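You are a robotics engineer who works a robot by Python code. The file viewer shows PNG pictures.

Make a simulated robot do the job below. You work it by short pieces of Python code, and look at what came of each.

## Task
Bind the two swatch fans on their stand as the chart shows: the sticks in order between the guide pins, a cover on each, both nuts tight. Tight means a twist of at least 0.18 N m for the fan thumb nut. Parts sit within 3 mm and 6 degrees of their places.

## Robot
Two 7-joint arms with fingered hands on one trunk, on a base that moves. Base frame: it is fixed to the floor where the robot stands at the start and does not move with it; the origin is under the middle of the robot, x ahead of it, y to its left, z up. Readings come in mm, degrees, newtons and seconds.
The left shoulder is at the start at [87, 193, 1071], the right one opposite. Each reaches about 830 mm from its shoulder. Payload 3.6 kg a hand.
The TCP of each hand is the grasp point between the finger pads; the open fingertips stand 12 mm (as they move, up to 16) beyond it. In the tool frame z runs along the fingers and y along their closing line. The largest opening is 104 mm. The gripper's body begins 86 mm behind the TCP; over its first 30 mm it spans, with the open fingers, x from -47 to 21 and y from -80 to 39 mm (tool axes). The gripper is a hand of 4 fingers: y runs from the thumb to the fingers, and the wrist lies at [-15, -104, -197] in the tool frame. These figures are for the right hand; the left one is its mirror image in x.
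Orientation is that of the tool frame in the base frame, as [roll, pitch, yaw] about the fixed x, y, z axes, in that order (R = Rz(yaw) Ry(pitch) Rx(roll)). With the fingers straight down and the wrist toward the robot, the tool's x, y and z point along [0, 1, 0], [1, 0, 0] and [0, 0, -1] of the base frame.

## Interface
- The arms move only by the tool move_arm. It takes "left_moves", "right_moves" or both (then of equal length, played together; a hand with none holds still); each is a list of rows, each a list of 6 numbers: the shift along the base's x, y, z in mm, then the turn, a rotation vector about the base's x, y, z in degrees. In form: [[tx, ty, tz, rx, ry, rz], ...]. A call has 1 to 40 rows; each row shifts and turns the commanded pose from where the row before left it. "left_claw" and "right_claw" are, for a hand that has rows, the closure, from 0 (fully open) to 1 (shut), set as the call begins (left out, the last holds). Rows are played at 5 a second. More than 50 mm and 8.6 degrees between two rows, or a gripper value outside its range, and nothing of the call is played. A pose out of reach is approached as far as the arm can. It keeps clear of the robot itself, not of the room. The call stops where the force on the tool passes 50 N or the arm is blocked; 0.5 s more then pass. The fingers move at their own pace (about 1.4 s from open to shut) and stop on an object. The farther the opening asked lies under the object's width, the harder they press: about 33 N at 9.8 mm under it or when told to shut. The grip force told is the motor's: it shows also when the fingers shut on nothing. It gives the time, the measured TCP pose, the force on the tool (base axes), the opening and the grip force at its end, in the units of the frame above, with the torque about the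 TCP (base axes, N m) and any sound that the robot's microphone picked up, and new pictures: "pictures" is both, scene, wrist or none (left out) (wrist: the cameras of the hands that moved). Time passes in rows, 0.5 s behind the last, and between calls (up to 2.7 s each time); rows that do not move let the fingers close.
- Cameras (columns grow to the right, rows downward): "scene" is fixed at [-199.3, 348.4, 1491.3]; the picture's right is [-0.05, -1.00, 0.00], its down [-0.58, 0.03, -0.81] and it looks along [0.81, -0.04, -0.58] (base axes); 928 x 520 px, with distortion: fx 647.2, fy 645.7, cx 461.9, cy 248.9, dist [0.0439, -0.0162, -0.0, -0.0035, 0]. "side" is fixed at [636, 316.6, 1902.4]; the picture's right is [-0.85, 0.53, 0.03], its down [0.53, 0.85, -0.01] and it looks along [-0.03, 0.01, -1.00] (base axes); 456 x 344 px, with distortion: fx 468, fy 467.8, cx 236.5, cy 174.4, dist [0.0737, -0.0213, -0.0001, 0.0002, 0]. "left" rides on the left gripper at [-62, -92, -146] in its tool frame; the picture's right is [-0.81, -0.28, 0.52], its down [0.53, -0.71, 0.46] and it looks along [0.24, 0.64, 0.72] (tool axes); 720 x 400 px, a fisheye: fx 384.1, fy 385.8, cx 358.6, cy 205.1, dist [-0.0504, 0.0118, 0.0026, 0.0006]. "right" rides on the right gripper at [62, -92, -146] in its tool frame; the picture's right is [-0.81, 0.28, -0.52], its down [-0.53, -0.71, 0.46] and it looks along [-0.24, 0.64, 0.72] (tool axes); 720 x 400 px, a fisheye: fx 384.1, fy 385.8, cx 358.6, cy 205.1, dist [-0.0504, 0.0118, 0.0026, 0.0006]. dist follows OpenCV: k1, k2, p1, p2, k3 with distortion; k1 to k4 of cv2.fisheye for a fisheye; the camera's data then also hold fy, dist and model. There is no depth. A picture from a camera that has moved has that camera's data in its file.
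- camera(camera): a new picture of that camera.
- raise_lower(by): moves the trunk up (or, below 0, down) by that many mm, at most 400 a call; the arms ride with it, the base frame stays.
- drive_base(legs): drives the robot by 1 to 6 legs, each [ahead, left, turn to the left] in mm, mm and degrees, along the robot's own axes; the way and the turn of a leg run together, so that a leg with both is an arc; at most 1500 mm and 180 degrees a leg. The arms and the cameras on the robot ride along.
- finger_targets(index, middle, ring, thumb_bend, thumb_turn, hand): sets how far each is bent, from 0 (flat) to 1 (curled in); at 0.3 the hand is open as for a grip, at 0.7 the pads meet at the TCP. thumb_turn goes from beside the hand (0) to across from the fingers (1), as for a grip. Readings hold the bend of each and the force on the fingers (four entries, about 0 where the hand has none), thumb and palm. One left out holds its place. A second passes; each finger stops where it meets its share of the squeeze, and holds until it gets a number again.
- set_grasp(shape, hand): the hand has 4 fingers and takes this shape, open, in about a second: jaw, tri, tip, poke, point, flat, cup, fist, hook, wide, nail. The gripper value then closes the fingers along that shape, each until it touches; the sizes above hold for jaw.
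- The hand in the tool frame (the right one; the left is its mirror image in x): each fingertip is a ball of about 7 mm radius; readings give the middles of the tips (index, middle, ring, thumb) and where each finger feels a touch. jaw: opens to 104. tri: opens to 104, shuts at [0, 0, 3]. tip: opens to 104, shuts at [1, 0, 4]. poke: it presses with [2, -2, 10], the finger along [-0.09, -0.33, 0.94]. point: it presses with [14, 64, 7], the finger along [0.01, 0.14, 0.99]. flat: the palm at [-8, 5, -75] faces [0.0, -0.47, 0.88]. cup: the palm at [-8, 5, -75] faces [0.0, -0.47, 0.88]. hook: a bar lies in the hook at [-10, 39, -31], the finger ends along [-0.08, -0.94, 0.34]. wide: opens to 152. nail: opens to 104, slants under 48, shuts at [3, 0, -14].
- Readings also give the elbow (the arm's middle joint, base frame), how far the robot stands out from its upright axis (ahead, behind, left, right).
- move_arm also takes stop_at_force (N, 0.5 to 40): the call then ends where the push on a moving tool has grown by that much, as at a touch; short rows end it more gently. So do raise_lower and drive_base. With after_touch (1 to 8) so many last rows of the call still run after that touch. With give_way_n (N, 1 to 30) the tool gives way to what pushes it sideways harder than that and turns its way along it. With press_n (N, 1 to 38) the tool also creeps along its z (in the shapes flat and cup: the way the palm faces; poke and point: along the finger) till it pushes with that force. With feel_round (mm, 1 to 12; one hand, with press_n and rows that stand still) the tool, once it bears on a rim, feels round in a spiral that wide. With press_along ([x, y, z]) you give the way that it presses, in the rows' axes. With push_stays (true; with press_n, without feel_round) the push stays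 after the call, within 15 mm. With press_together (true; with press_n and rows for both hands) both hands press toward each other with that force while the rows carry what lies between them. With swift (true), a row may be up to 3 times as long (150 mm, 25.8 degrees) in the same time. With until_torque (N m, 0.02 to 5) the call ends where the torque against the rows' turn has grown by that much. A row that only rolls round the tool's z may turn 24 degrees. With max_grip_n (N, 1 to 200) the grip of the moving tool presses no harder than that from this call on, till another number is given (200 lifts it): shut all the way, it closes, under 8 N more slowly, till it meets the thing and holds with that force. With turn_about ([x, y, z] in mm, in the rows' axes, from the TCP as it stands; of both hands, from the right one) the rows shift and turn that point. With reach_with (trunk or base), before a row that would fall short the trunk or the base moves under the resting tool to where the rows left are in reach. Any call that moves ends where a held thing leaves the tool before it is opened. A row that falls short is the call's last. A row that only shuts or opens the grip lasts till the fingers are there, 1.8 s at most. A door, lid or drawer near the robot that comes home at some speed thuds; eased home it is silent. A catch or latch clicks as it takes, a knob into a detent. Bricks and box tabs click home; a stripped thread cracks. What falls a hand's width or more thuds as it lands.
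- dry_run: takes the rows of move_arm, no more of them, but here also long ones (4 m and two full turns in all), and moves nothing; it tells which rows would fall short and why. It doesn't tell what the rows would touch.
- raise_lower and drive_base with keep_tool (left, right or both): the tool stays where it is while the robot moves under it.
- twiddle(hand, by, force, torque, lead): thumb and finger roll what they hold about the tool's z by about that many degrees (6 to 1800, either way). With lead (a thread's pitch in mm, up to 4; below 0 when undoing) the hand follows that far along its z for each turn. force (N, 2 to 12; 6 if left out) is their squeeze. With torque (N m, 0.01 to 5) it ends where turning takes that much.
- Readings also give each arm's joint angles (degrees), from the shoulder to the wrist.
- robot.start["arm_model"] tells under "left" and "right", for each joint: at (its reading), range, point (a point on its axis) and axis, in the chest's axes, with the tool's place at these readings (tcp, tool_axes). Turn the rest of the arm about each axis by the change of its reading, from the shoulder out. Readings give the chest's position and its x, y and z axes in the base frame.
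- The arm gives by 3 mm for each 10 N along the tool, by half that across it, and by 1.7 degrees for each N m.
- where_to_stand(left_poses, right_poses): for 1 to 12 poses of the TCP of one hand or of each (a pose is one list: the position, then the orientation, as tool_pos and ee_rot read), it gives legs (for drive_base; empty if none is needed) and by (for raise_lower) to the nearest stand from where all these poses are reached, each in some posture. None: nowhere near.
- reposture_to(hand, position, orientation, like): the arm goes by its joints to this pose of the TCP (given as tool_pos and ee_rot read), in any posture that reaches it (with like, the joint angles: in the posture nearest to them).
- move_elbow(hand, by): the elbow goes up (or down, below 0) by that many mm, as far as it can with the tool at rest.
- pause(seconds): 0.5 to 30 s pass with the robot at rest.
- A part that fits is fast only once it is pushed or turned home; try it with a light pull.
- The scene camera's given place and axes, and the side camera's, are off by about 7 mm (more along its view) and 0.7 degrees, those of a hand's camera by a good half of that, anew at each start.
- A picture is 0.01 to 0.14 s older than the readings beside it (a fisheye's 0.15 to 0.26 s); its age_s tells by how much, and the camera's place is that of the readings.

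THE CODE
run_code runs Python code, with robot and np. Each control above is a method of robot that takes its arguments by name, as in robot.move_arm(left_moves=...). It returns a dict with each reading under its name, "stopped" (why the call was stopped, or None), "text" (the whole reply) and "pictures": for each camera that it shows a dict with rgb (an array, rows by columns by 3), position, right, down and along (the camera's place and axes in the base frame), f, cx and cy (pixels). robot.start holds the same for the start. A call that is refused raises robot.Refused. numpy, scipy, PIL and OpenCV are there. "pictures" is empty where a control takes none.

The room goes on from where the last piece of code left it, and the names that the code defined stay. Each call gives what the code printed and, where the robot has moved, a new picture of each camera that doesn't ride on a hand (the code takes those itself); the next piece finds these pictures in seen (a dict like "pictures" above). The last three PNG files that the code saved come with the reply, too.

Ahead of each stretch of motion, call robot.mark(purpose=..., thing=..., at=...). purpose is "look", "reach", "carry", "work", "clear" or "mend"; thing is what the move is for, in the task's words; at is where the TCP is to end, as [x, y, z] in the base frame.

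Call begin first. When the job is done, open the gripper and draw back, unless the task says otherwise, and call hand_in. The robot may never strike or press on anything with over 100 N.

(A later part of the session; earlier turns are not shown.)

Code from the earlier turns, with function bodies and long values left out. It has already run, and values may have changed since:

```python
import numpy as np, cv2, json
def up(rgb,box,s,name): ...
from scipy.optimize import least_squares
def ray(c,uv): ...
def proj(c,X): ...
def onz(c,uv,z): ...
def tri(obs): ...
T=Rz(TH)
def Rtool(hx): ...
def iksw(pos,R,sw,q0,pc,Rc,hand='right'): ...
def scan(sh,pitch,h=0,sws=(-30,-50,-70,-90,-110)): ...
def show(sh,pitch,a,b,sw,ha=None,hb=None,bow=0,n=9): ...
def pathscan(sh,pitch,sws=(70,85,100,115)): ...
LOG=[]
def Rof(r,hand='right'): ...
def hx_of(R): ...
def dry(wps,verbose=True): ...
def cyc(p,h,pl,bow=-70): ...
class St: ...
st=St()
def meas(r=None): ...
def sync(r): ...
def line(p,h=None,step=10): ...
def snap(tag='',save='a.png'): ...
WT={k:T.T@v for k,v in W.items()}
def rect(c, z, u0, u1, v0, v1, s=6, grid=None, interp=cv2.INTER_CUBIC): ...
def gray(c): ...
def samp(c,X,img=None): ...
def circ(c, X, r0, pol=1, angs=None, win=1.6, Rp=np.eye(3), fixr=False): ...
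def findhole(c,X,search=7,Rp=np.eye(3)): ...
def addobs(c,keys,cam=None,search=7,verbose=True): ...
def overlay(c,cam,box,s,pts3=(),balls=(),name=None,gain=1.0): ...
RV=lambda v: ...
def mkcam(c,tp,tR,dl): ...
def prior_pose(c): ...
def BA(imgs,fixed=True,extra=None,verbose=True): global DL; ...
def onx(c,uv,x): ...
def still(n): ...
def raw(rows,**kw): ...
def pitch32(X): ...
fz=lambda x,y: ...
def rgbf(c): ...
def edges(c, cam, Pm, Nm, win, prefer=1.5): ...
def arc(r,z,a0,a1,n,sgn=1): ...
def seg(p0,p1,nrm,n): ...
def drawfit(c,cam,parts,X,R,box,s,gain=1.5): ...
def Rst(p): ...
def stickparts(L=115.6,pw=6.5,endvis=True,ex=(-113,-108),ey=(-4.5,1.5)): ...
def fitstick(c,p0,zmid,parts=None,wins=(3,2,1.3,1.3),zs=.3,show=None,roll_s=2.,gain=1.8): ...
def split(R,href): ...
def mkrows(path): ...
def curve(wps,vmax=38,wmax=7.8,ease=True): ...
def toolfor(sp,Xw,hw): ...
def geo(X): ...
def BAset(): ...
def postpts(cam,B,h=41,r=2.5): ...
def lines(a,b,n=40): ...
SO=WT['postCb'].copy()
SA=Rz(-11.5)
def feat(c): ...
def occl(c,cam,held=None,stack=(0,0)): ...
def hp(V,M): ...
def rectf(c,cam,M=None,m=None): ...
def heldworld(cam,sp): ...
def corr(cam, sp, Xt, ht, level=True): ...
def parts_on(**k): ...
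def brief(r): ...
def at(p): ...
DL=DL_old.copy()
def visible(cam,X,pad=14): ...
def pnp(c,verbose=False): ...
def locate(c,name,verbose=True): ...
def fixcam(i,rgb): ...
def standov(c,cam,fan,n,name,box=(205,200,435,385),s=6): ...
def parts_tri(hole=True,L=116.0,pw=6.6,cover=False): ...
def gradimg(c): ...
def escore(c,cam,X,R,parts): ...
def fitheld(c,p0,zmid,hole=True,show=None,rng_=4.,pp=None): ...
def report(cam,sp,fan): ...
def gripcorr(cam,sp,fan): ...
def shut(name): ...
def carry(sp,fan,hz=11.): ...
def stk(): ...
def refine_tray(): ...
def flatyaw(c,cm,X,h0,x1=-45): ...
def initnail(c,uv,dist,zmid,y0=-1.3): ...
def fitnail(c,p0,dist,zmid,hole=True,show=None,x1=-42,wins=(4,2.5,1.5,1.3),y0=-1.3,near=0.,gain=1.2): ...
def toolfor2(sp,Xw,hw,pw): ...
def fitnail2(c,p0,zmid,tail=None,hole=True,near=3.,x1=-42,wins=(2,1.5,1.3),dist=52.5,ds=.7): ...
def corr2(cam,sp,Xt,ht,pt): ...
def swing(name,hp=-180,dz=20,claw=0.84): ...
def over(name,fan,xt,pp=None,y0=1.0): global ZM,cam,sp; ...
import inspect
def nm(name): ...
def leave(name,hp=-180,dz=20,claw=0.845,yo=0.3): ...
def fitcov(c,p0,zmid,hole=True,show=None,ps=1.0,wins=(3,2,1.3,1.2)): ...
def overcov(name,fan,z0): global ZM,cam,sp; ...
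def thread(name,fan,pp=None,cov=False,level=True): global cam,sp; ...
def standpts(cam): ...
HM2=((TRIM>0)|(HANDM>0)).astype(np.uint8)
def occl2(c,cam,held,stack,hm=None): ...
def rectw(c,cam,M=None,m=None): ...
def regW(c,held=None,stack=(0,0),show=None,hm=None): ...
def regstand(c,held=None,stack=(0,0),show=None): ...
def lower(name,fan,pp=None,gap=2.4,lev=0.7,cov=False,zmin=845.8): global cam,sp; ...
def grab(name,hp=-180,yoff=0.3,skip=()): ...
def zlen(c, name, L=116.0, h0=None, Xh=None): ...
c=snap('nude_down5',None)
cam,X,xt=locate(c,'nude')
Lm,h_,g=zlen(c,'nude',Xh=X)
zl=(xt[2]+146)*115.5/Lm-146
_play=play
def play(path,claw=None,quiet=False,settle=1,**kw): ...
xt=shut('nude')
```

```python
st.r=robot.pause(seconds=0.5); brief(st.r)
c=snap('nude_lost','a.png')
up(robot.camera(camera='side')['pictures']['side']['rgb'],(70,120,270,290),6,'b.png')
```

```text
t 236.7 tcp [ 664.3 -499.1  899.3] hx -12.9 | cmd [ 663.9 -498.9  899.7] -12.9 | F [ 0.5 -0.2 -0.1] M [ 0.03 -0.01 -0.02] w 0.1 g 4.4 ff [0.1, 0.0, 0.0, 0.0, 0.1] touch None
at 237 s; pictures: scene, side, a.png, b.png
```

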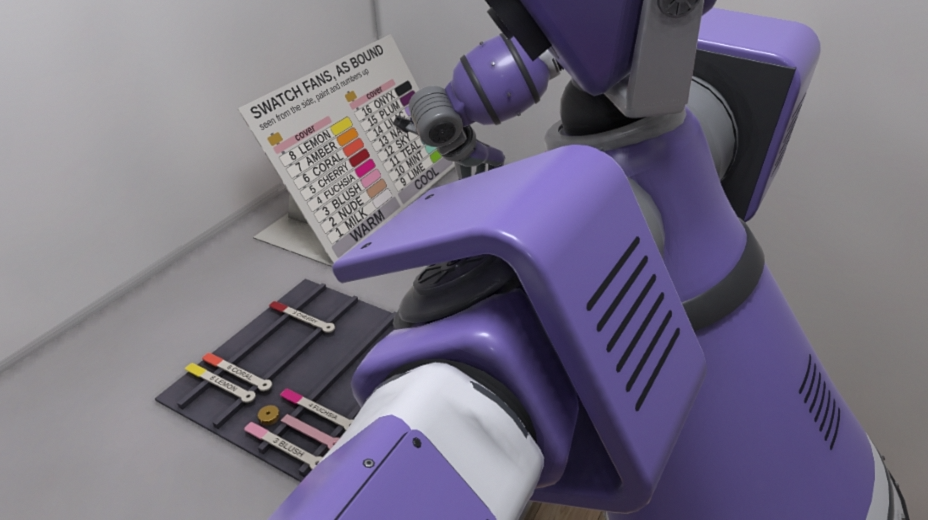

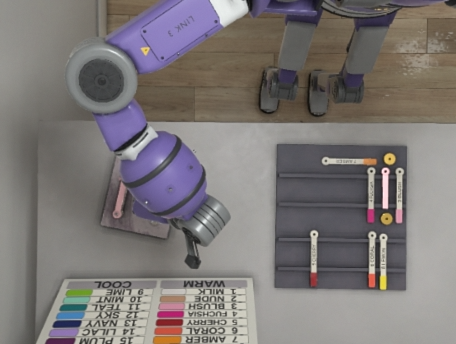

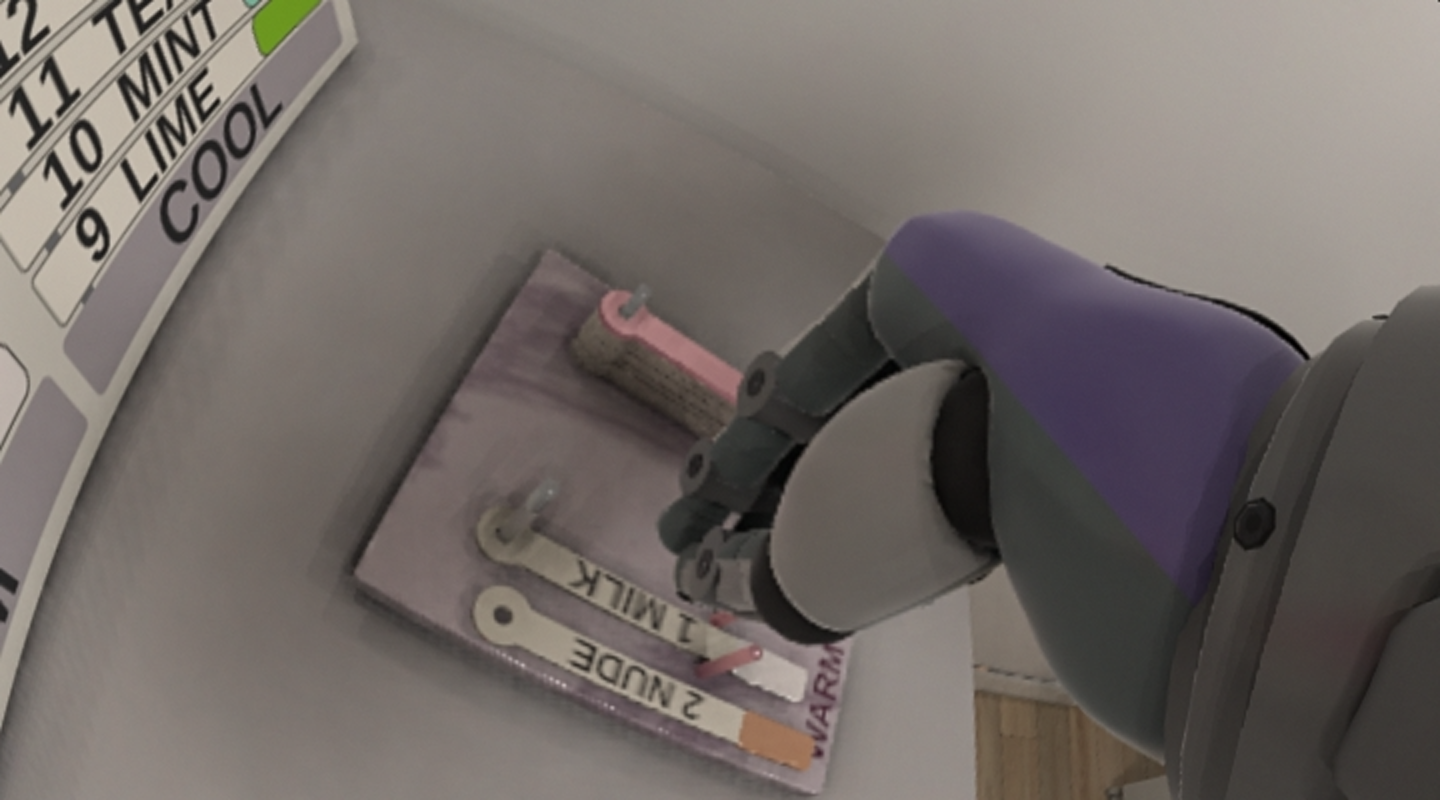

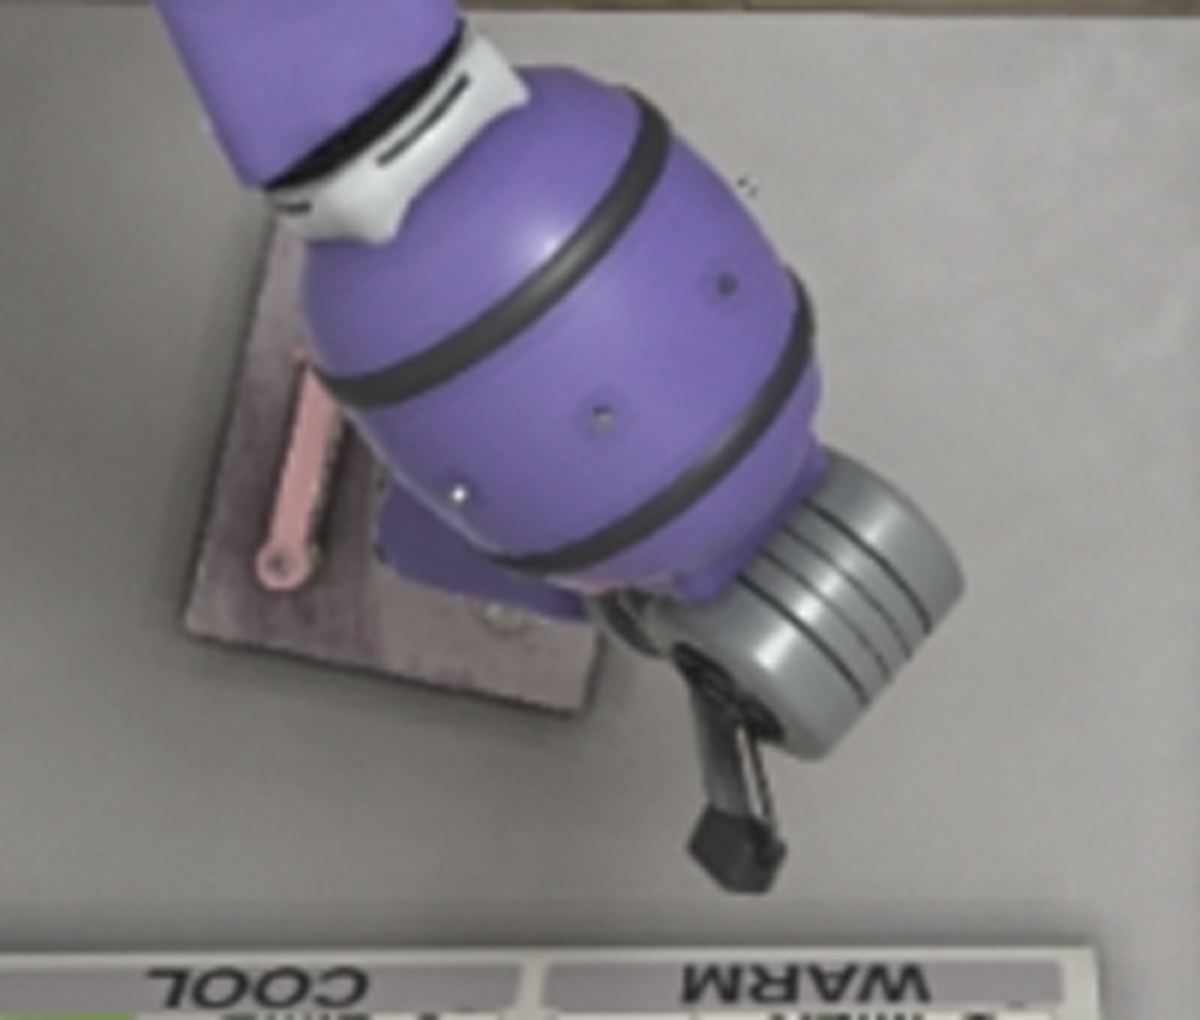

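```python
c=LOG[-1]; cam,e,ncc=regW(c,None,(9,1),hm=HM2); print(e,ncc)
X0=onz(cam,np.array([251,307.5]),833.2); X,r_,e_,s_=findhole(cam,X0,4); hN=flatyaw(c,cam,X,-10,-80); print(X,r_,hN)
print('nude hole in stand axes',SA.T@(X-SO),'tail',SA.T@(X-116*Rtool(hN)[:,0]-SO))
Xm=WT['postWb']+[0,0,3]; hM=flatyaw(c,cam,Xm,-11.6,-65); print('milk',hM,SA.T@(Xm-SO),SA.T@(Xm-116*Rtool(hM)[:,0]-SO))
def outline(X,h,L=116): return [X+a[0]@Rtool(h).T for a in [arc(9,0,-135,135,24),seg([-10,6,0],[-L,6,0],[0,1,0],30),seg([-10,-6,0],[-L,-6,0],[0,1,0],30),seg([-L,-6,0],[-L,6,0],[0,1,0],4)]]
overlay(c,cam,(160,200,440,400),5,pts3=outline(X,hN)+outline(Xm,hM)+standpts(cam),gain=1.6,name='a.png')
XN=X
for i in list(range(0,12))+list(range(47,58)): print(i,LOG[i]['tag'],np.round(LOG[i]['tips'],1).tolist(),LOG[i]['tp'][2].round(1))
up(LOG[52]['rgb'],(240,150,480,380),5,'b.png')
```

```text
[ 0.81 -0.33  1.75 -0.58] 0.20962741660356796
[ 696.74 -491.    833.2 ] 2.8900398523268143 -11.100000000000017
nude hole in stand axes [ -9.15 104.78   2.99] tail [-125.15  103.97    2.99]
milk -11.399999999999913 [-0.07 80.92  3.  ] [-116.07   80.71    3.  ]
0 afterdrive [[6.4, 57.9, 4.0], [-10.6, 58.8, 3.8], [-28.1, 58.9, 0.1], [0.1, -58.5, 1.6]] 1047.0
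1 lime_hover [[3.0, 18.4, -14.1], [-9.1, -3.5, -48.6], [-24.0, -7.1, -56.1], [2.8, -20.7, -14.9]] 899.9
2 lime_low [[3.7, 16.3, -12.8], [-8.8, -4.0, -47.5], [-25.0, -6.9, -55.5], [2.1, -18.1, -15.0]] 824.3
3 lime_press [[3.0, 16.4, -14.4], [-8.8, -4.0, -47.5], [-25.0, -6.9, -55.5], [2.1, -18.1, -15.0]] 821.4
4 lime_press2 [[2.7, 14.9, -13.8], [-9.1, -4.1, -47.1], [-25.0, -7.7, -55.3], [2.2, -16.4, -15.1]] 820.7
5 lime_press3 [[3.4, 10.4, -14.6], [-7.5, -4.6, -49.9], [-24.5, -7.4, -57.9], [1.5, -11.7, -14.6]] 819.0
6 lime_shut [[3.4, 10.4, -14.6], [-8.1, -3.3, -56.8], [-24.8, -5.2, -65.0], [2.8, -12.7, -14.3]] 819.2
7 lime_lift [[3.4, 10.4, -14.6], [-8.1, -3.3, -56.8], [-24.8, -5.2, -65.0], [2.8, -12.7, -14.3]] 839.0
8 stand_way [[3.4, 10.4, -14.6], [-8.1, -3.3, -56.8], [-24.8, -5.2, -65.0], [1.2, -12.0, -15.7]] 926.9
9 lime_over [[3.4, 10.4, -14.6], [-7.6, -3.4, -59.4], [-25.8, -3.9, -64.9], [1.2, -11.5, -16.6]] 879.3
10 lime_tip [[3.4, 10.4, -14.6], [-7.6, -3.4, -59.4], [-25.8, -3.9, -64.9], [1.2, -11.5, -16.6]] 864.5
11 lime_in [[3.4, 10.4, -14.6], [-7.6, -3.4, -59.4], [-25.8, -3.9, -64.9], [1.2, -11.5, -16.6]] 859.5
47 lilac2_pre [[2.6, 17.8, -14.1], [-9.1, -4.1, -46.1], [-24.9, -7.7, -54.4], [2.4, -18.4, -14.8]] 834.9
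48 lilac2_pre2 [[2.6, 17.8, -14.1], [-9.1, -4.1, -46.1], [-24.9, -7.7, -54.4], [2.4, -18.4, -14.8]] 835.3
49 lilac2_press [[2.6, 17.8, -14.1], [-9.1, -4.1, -46.1], [-24.9, -7.7, -54.4], [2.4, -18.4, -14.8]] 816.1
50 lilac2_shut [[4.3, 4.6, -14.2], [-8.7, -2.9, -56.7], [-25.0, -5.9, -63.8], [2.2, -6.3, -16.0]] 814.3
51 lilac2_re [[1.3, 18.9, -14.1], [-9.3, -5.2, -48.6], [-24.8, -6.8, -54.7], [1.8, -19.3, -14.7]] 818.8
52 lilac2_press2 [[2.7, 17.5, -13.6], [-8.9, -4.0, -46.8], [-24.8, -6.8, -54.7], [1.8, -19.3, -14.7]] 812.6
53 lilac2_shut2 [[4.7, 9.3, -14.1], [-8.7, -3.5, -50.1], [-24.7, -6.8, -57.8], [3.3, -13.4, -14.3]] 813.6
54 lilac2_lift [[4.4, 8.6, -13.9], [-9.3, -2.2, -57.4], [-24.5, -4.8, -64.2], [2.5, -13.2, -15.0]] 831.0
55 lilac2_over [[3.2, 7.9, -13.8], [-7.7, -3.0, -56.7], [-24.5, -4.8, -64.2], [3.2, -14.3, -14.5]] 880.7
56 lilac2_tip [[3.2, 7.9, -13.8], [-7.7, -3.0, -56.7], [-24.5, -4.8, -64.2], [3.2, -14.3, -14.5]] 866.4
57 lilac2_low [[4.4, 8.9, -13.4], [-7.7, -3.0, -56.7], [-24.5, -4.8, -64.2], [3.3, -13.1, -15.0]] 845.2
at 237 s; pictures: a.png, b.png
```

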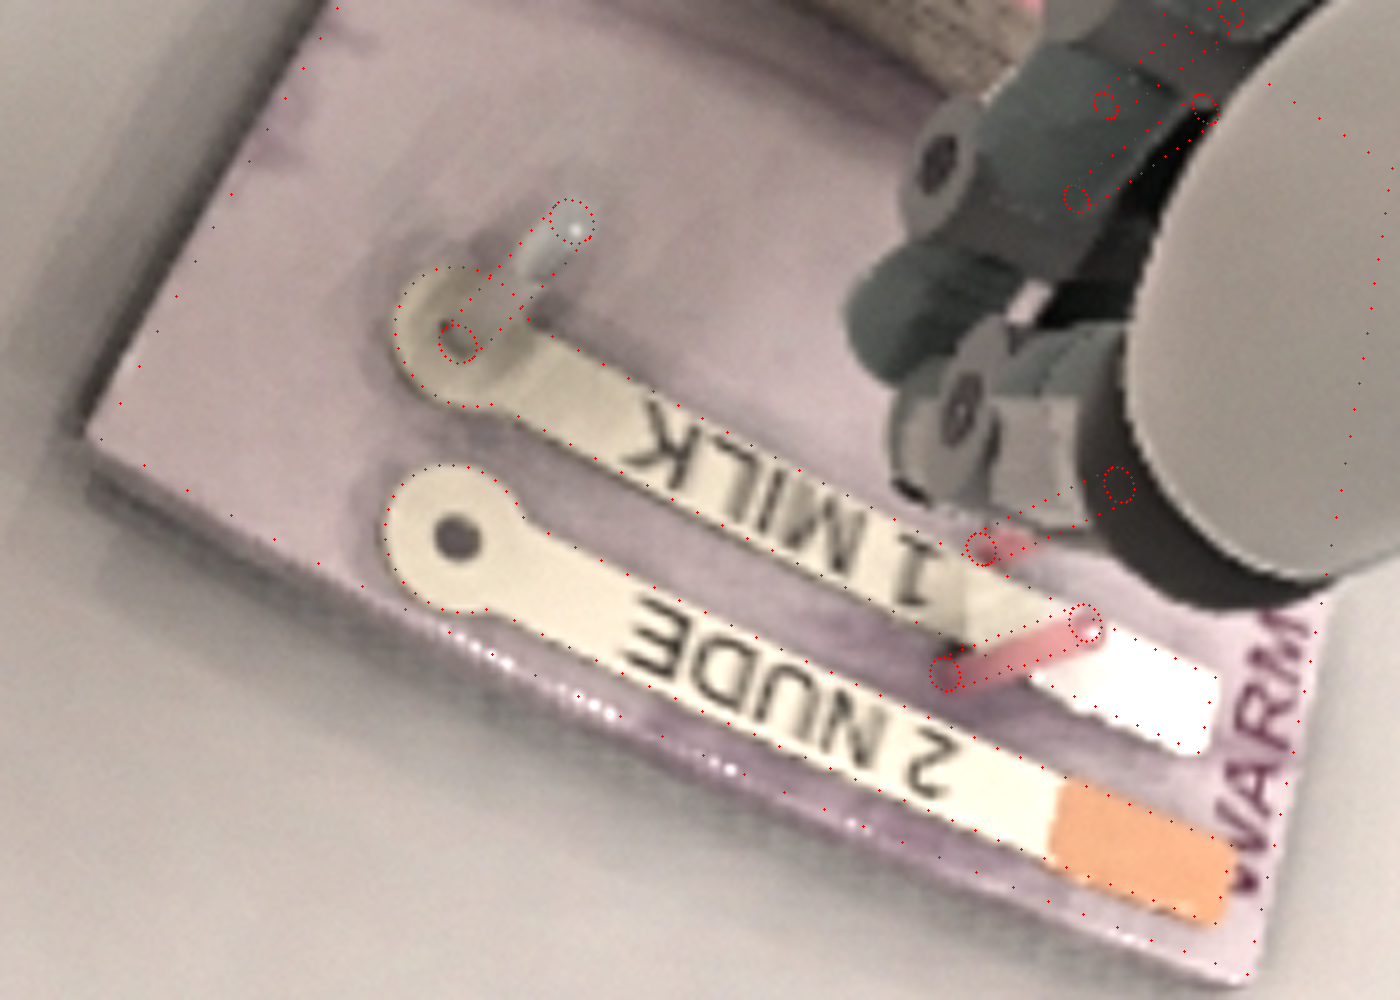

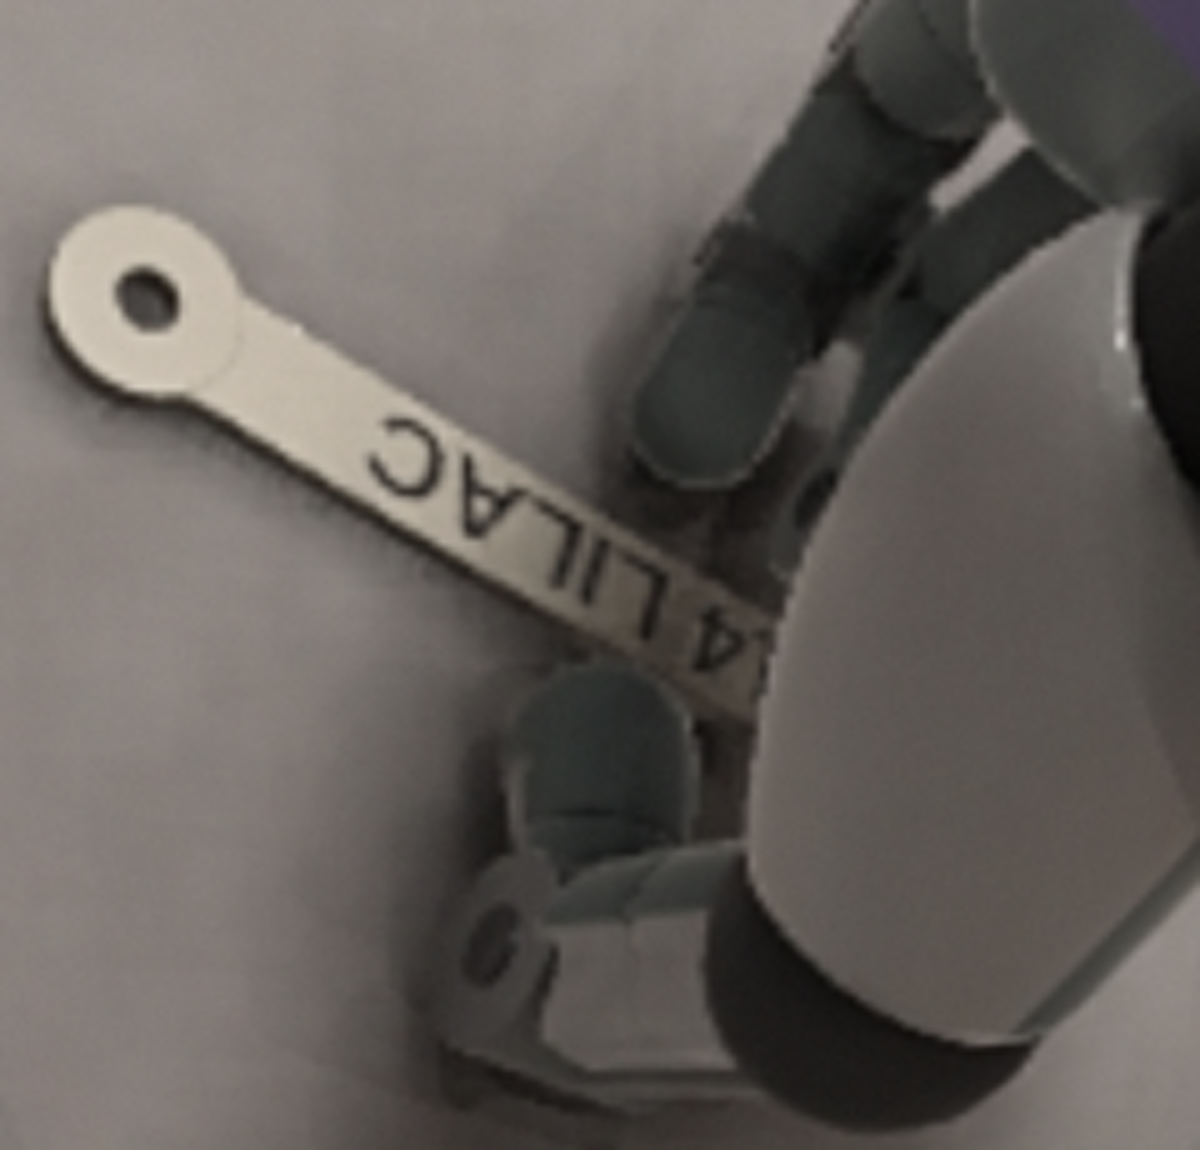

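```python
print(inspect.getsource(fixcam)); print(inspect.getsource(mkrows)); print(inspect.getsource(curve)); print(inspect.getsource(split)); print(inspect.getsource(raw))
sc=fixcam(0,seen['scene']['rgb']); sd=fixcam(1,seen['side']['rgb'])
BL=tri([sc,sd],[np.array([333,265.]),np.array([253,277.])]); BR=tri([sc,sd],[np.array([457,168.]),np.array([67,280.])]); print(BL,BR)
```

```text
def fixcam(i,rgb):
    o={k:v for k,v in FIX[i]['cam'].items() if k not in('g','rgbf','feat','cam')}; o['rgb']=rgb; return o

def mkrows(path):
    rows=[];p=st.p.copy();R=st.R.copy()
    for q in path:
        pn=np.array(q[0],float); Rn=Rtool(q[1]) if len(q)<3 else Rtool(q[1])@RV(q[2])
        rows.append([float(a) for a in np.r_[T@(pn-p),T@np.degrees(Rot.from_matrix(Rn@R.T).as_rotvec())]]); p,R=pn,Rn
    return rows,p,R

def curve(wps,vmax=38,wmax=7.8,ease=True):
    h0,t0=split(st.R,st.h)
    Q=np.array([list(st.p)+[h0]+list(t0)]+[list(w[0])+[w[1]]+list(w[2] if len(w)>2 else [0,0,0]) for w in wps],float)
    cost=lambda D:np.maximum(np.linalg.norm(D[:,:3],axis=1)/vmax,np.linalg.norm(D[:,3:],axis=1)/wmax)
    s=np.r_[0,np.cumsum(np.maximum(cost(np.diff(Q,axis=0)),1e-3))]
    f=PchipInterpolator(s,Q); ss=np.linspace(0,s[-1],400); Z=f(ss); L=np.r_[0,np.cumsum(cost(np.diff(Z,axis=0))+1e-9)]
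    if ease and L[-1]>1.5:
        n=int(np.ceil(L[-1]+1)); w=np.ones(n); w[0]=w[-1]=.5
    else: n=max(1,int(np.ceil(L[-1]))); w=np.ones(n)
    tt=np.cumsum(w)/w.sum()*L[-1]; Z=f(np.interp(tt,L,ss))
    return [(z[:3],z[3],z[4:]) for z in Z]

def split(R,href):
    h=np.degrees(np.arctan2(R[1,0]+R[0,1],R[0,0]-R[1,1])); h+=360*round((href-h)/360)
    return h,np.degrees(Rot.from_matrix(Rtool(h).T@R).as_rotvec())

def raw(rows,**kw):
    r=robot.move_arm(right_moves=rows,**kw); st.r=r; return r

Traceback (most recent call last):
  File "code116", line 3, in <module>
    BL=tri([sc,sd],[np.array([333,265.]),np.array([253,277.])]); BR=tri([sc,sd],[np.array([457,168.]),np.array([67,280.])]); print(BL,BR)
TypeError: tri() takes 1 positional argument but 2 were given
at 237 s; pictures: none, as the robot has not moved
```

```python
def tri2(obs):
    A=np.zeros((3,3));b=np.zeros(3)
    for cm,uv in obs:
        d=ray(cm,np.array(uv,float)); d=d/np.linalg.norm(d); P=np.eye(3)-np.outer(d,d); A+=P; b+=P@cm['position']
    return np.linalg.solve(A,b)
BL=tri2([(sc,[333,265.]),(sd,[253,277.])]); BR=tri2([(sc,[457,168.]),(sd,[67,280.])]); print(BL,BR)
e_=(BR-BL)/np.linalg.norm(BR-BL)
for B,uv in((BL,[238,108.]),(BR,[390,35.])):
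    d=ray(sc,np.array(uv)); s=((B-sc['position'])@e_)/(d@e_); print(sc['position']+d*s)
print('corner by wrist',onz(LOG[-1]['cam'],np.array([178,22.]),BR[2]))
print({k:st.r[k] for k in st.r if 'joint' in k or 'elbow' in k or 'chest' in k})
```

```text
[ 829.54 -288.89  827.89] [ 838.8  -711.74  812.49]
[ 984.66 -294.73 1081.58]
[ 992.02 -718.06 1078.41]
corner by wrist [ 837.87 -729.75  812.49]
{'left_joint angles': [80.5, 107.8, -19.6, 100.8, 106.7, -89.9, 4.4], 'left_elbow': [-211.3, 436.8, 1301.7], 'right_joint angles': [114.0, 59.6, -119.0, 101.2, -115.2, 94.6, -33.0], 'right_elbow': [703.7, 101.5, 1226.9], 'chest position': [218.3, 192.7, 1240.7], 'chest axes': [[0.5304, 0.7635, -0.3684], [-0.8213, 0.5705, 0.0], [0.2102, 0.3026, 0.9297]]}
at 237 s; pictures: none, as the robot has not moved
```

```python
hN=-11.15; RN=Rtool(hN); tP=np.array([-28.,0,0]); RP=Rtool(hN)@RV(tP)
Pc=XN-47*RN[:,0]
robot.mark(purpose='mend',thing='stick 2 NUDE',at=at(Pc+[0,0,9]))
st.r=robot.set_grasp(shape='poke',hand='right'); brief(st.r); print(st.r['right_fingertips'])
c=snap('poke','a.png')
tip=np.array(st.r['right_fingertips'][0]); print('tip',tip)
pA=Pc+[0,0,6.5+9]-RP@tip
path=curve([(pA+SA@np.array([0,10,0])+[0,0,28],hN,tP*.8),(pA+[0,0,2],hN,tP)])+[(pA,hN,tP)]
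dr=line if False else None
rows,_,_=mkrows(path+[(pA-[0,0,9]+RN[:,0]*d,hN,tP) for d in(0,30,60,83)]); print(len(rows),robot.dry_run(right_moves=rows)['text'])
```

```text
t 238.3 tcp [ 664.3 -499.1  899.4] hx -12.9 | cmd [ 663.9 -498.9  899.7] -12.9 | F [0.2 0.5 0.2] M [-0.02 -0.01  0.01] w 0.1 g 0.0 ff [0.0, 0.0, 0.1, 0.0, 0.0] touch None
[[2.4, 6.1, 4.5], [-9.2, -2.8, -43.7], [-24.9, -7.1, -52.8], [9.9, 0.8, -39.8]]
tip [2.4 6.1 4.5]
10 every row is in reach
right fingertips at the last pose, as now bent (base frame): [[813.0, 349.0, 839.0], [784.0, 362.0, 876.0], [767.0, 356.0, 883.0], [801.0, 372.0, 875.0]]
at 238 s; pictures: scene, side, a.png
```

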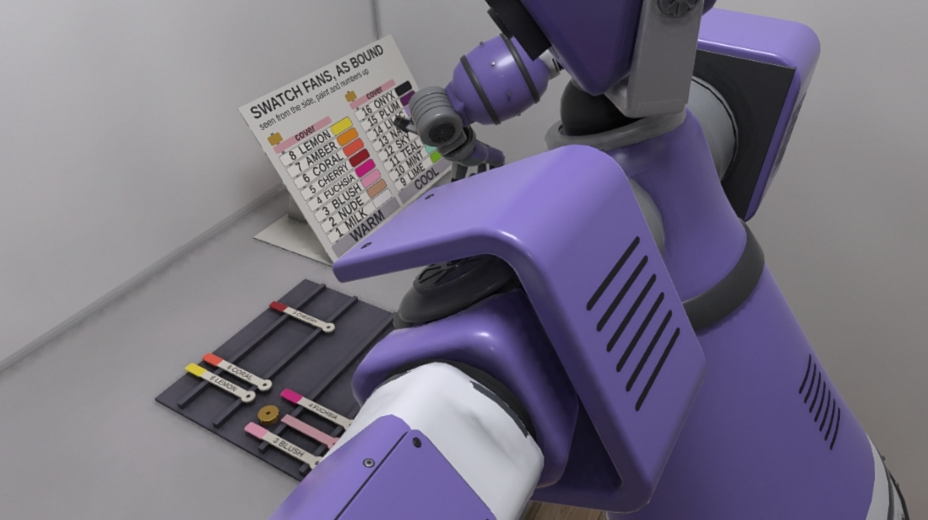

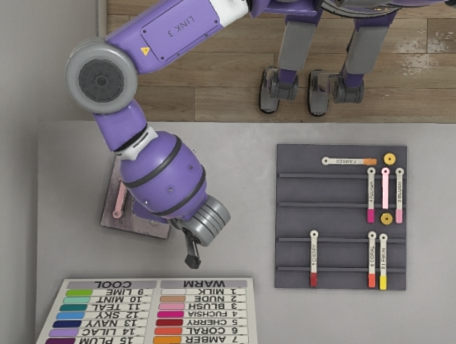

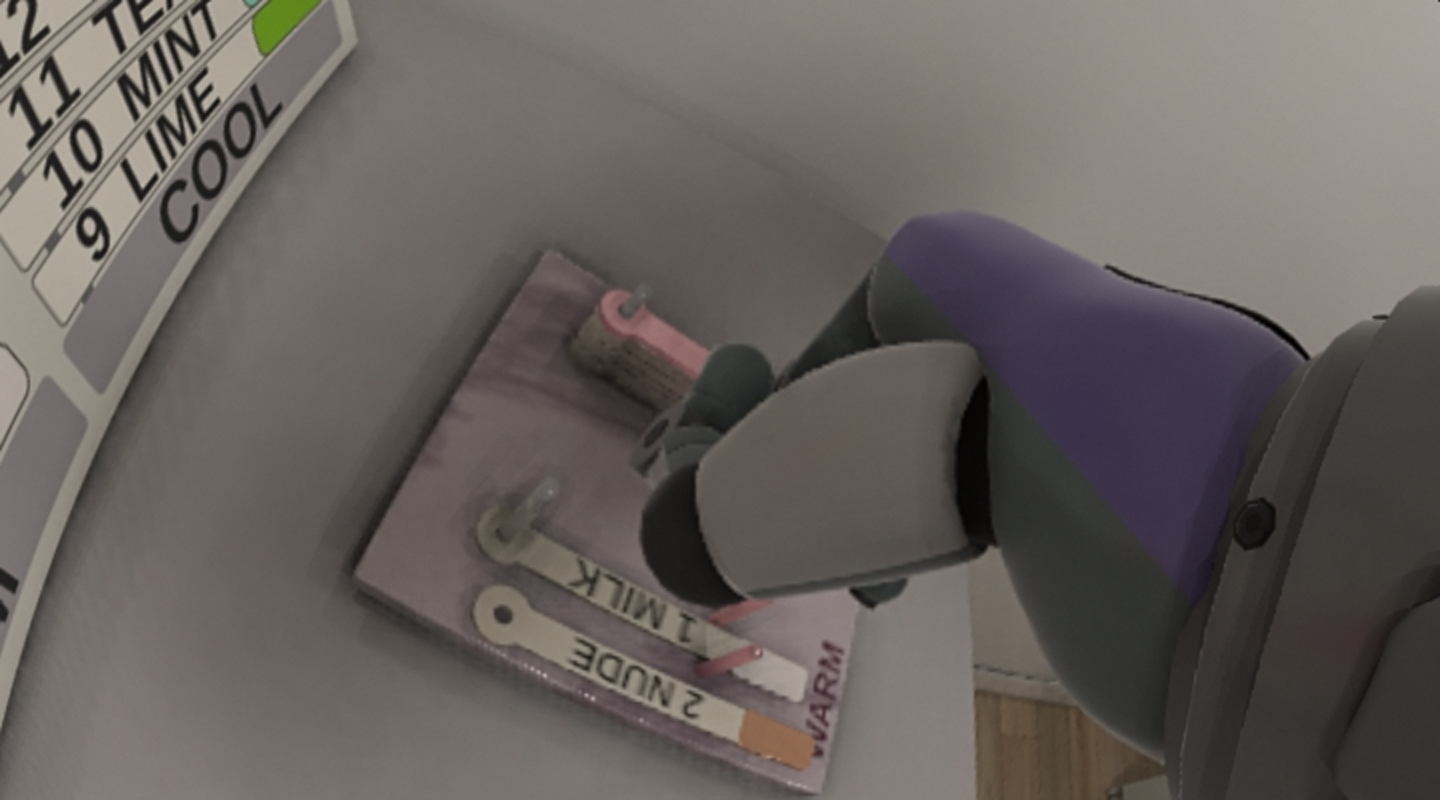

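```python
pA=Pc+[0,0,7+9]-RP@tip-SA[:,1]*1.0-np.array([1.,-.3,0])
path=curve([(pA+SA@np.array([0,8,0])+[0,0,30],hN,tP*.8),(pA+[0,0,2],hN,tP)])+[(pA,hN,tP)]
r=play(path,stop_at_force=3) if False else play(path)
c=snap('poke_pre',None)
PM=np.zeros((400,720),np.uint8); cv2.fillPoly(PM,[np.array([(305,225),(345,160),(430,100),(720,100),(720,400),(570,400),(490,310),(340,315),(310,285)])],1)
cam,e,ncc=regW(c,None,(9,1),hm=PM); print(e,ncc,cam['tp'])
X,r_,e_,s_=findhole(cam,XN,4); print('hole',X,X-XN)
tipw=cam['tp']+cam['tR']@np.array(st.r['right_fingertips'][0]); print('tip rel. contact (stick axes x, lateral +outboard, up)',SA.T@(tipw-Pc))
overlay(c,cam,(130,60,530,400),3.5,pts3=outline(X,hN)+standpts(cam)+[Pc[None]],gain=1.6,name='a.png')
```

```text
t 239.8 tcp [ 649.6 -475.1  848.8] hx -11.6 | cmd [ 648.5 -474.8  850.3] -11.2 | F [-0.4 -0.4  0.3] M [-0.01  0.    0.01] w 0.1 g 0.0 ff [0.1, 0.0, 0.1, 0.0, 0.0] touch None
[ 0.26 -2.27 -0.75 -0.44] 0.06164353955781142 [ 650.39 -476.5   848.13]
hole [ 697.16 -492.83  833.2 ] [ 0.42 -1.83  0.  ]
tip rel. contact (stick axes x, lateral +outboard, up) [ 0.6   3.38 12.08]
at 240 s; pictures: scene, side, a.png
```

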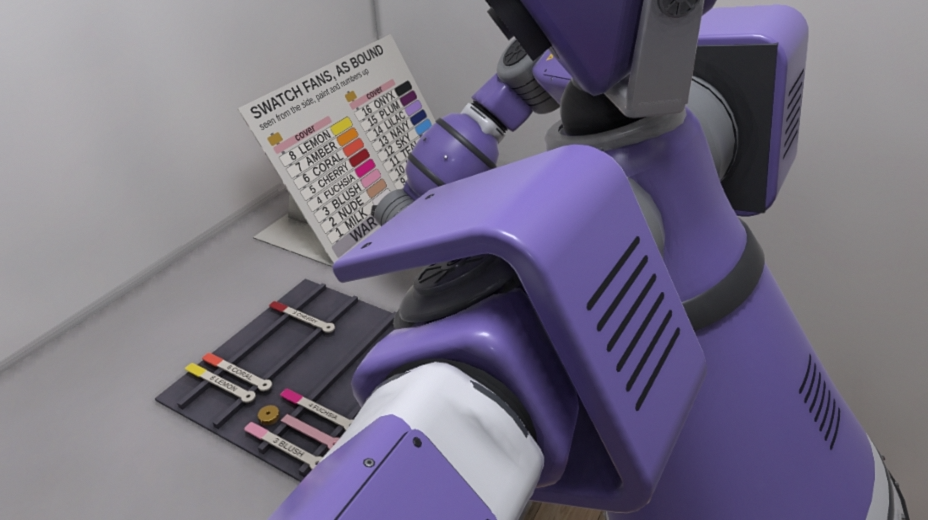

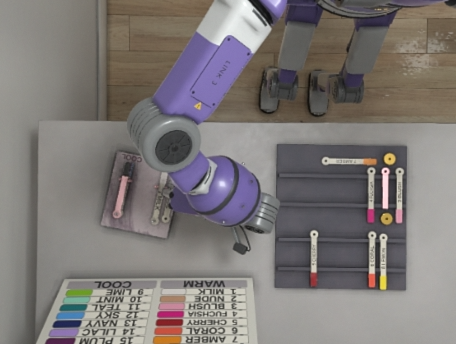

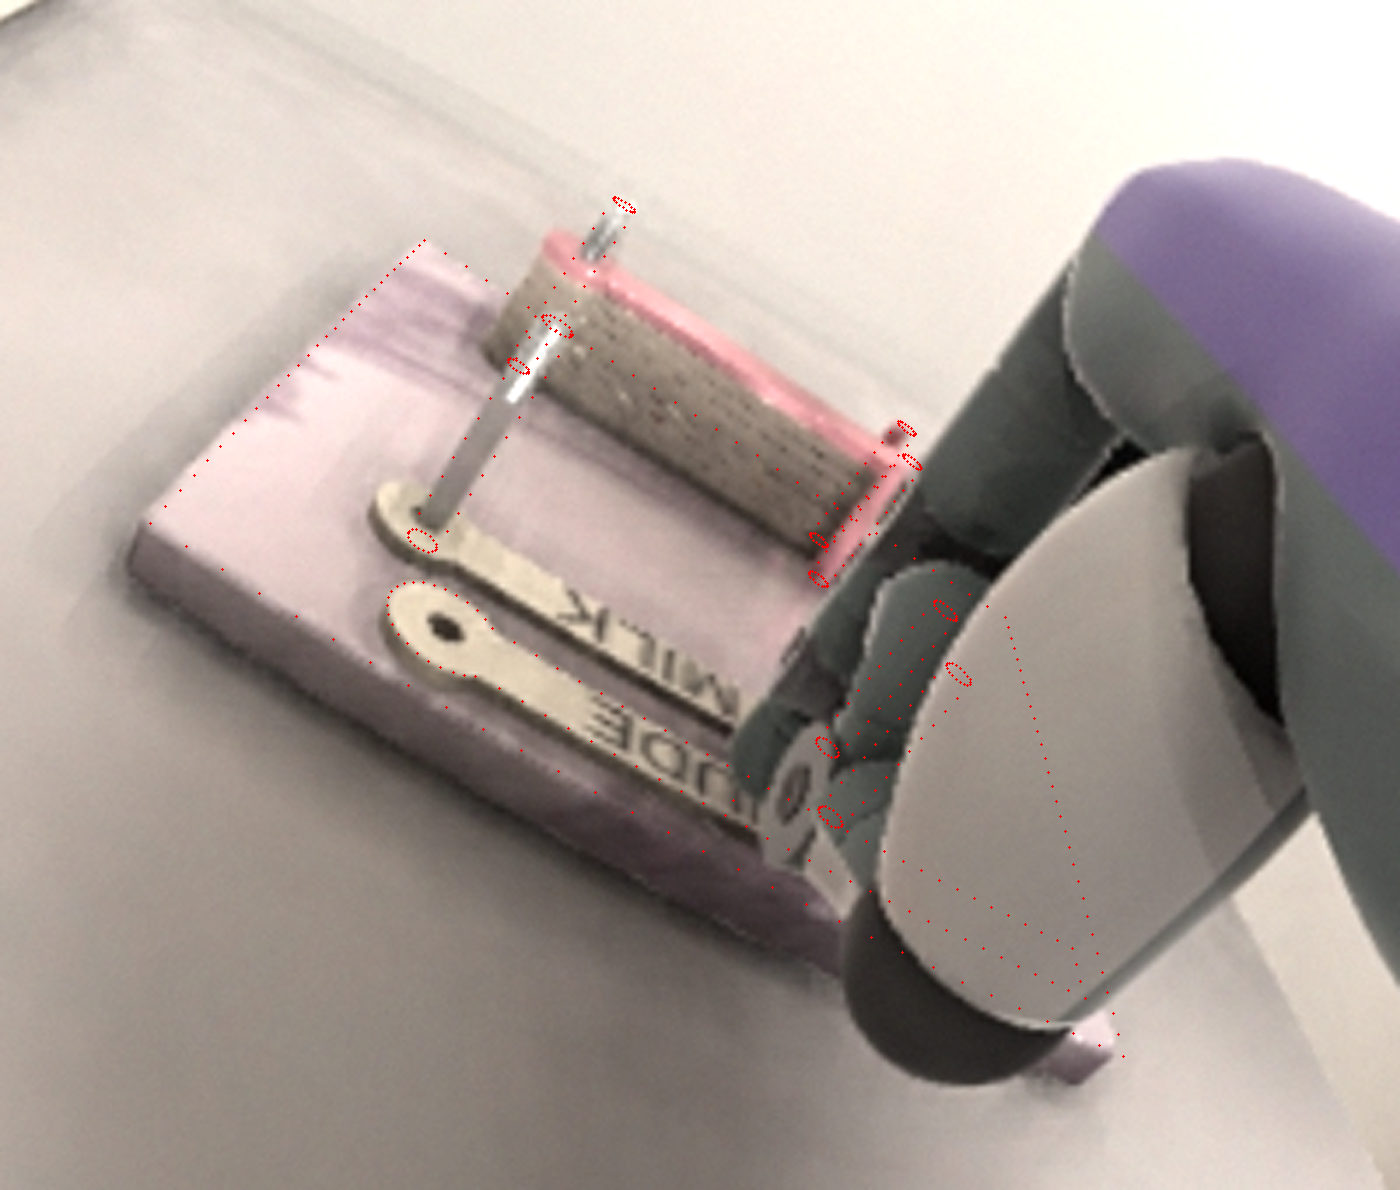

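```python
print(st.r['right_fingertips'])
tp,tR=prior_pose(c)
def camfit(c,pts,uvs,sig=(1.2,1.2,1.0,.15,.15,.5),e0=(0,0,0,0,0,0),verbose=True):
    tp,tR=prior_pose(c); cam_=lambda e:mkcam(c,tp+e[:3],RV(e[3:])@tR,DL)
    f=lambda e:np.r_[((proj(cam_(e),np.array(pts))-np.array(uvs))/.6).ravel(),(e-np.array(e0))/np.array(sig)]
    s=least_squares(f,np.zeros(6),loss='soft_l1')
    if verbose: print('camfit',s.x,'res',(s.fun[:-6]*.6).round(1))
    return cam_(s.x)
uvh=proj(cam,X); px=lambda x,y:np.array([130+(x+.5)/3.5-.5,60+(y+.5)/3.5-.5])
cam=camfit(c,[XN,WT['postWt']-[0,0,2.5],WT['postCt']-[0,0,2.5],WT['st4']],[uvh,px(553,333),px(622,210),px(424,241)],e0=(.8,-.8,.4,0,0,-.5))
tipw=cam['tp']+cam['tR']@np.array(st.r['right_fingertips'][0]); print('tip rel. contact',SA.T@(tipw-Pc),'press point',SA.T@(cam['tp']+cam['tR']@[2,-2,10]-Pc))
overlay(c,cam,(130,60,530,400),3.5,pts3=outline(XN,hN)+standpts(cam)+[Pc[None],tipw[None]],gain=1.6,name='a.png')
```

```text
[[1.9, 0.3, 3.4], [-8.5, -4.1, -46.8], [-24.0, -6.7, -55.8], [6.4, -3.1, -41.2]]
camfit [ 0.41 -0.72 -1.23 -0.03  0.04 -0.23] res [ 1.   0.1 -1.   0.1 -0.9  0.5  0.9 -1.2]
tip rel. contact [ 0.2   4.49 11.61] press point [0.35 3.43 4.7 ]
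at 240 s; pictures: a.png
```

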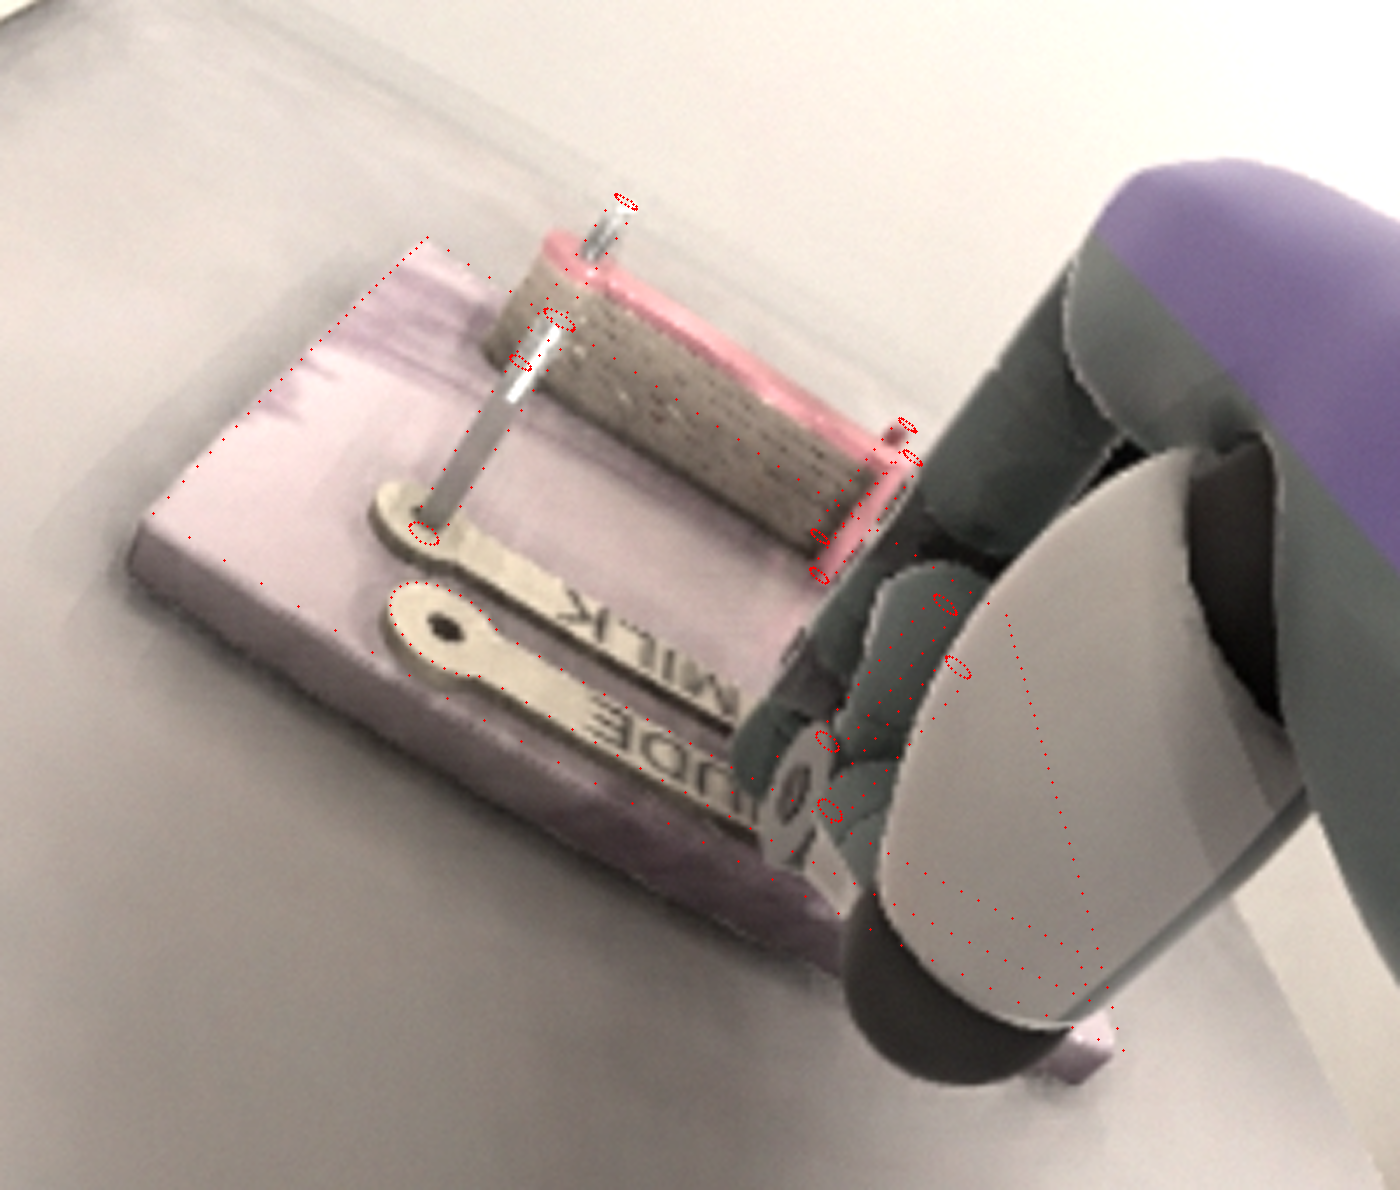

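```python
p=st.p-SA[:,1]*4.6
r=play([(p-[0,0,z],hN,tP) for z in(1.0,3.5,5.5,7.,8.5)],stop_at_force=1.5)
assert r['stopped']
p_touch=meas()[0]; print(p_touch)
d=T@(RN[:,0])
rows=[[0]*6]*2+[[float(a) for a in np.r_[d*s,0,0,0]] for s in(3,6,8,8,8,5,2)]+[[0]*6]
r=raw(rows,press_n=2.5,press_along=[0,0,-1],push_stays=True); brief(r); print(r['text'][:600]); print(SA.T@(meas()[0]-p_touch))
c=snap('poke_mid','a.png')
```

```text
t 241.4 tcp [ 648.3 -481.   843.6] hx -11.5 | cmd [ 647.6 -479.3  845.1] -11.2 | F [-0.1  0.1  1. ] M [-0.01  0.01  0.01] w 0.1 g 0.0 ff [1.2, 0.0, 0.0, 0.1, 0.0] touch [[2.4, -2.0, 7.8], None, None, None]
   ["stopped in row 5 (right hand): the force on the tool changed by as much as was asked; the commanded pose now lies on the row's line, as far along as the tool got"]
[ 648.26 -481.03  843.6 ]
t 243.9 tcp [ 687.8 -485.8  842.8] hx -11.5 | cmd [ 647.6 -479.3  845.1] -11.2 | F [-0.3  0.1  2.9] M [-0.01  0.   -0.01] w 0.1 g 0.0 ff [3.3, 0.0, 0.1, 0.0, 0.0] touch [[3.9, 0.5, 10.2], None, None, None]
t: 243.9
left_tool_pos: [-12.6, 707.5, 1286.7]
left_ee_rot: [179.8, -0.1, 145.2]
left_ft_force: [-0.3, -0.5, 0.2]
left_wrist_torque: [0.0, 0.01, -0.02]
left_width: 103.6
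left_grasp_force: 0.0
left_shape: jaw
left_bend: [0.3, 0.3, 0.3, 0.3, 0.97]
left_finger forces: [0.0, 0.0, 0.1, 0.0, 0.0, 0.1]
left_fingertips: [[-5.7, 58.3, 3.2], [11.0, 58.7, 3.6], [27.8, 60.1, -0.1], [-0.4, -58.6, 1.9]]
left_joint angles: [80.5, 107.8, -19.6, 100.8, 106.7, -89.9, 4.4]
left_elbow: [-211.3, 436.8, 1301.7]
right_tool_pos: [779.3, 319.1, 842.8]
right_ee_rot: [151.8, -0.2, 46.0]
right_ft_force: [-0.3, -0.2, 2.9]
[39.73  3.2  -0.8 ]
at 244 s; pictures: scene, side, a.png
```

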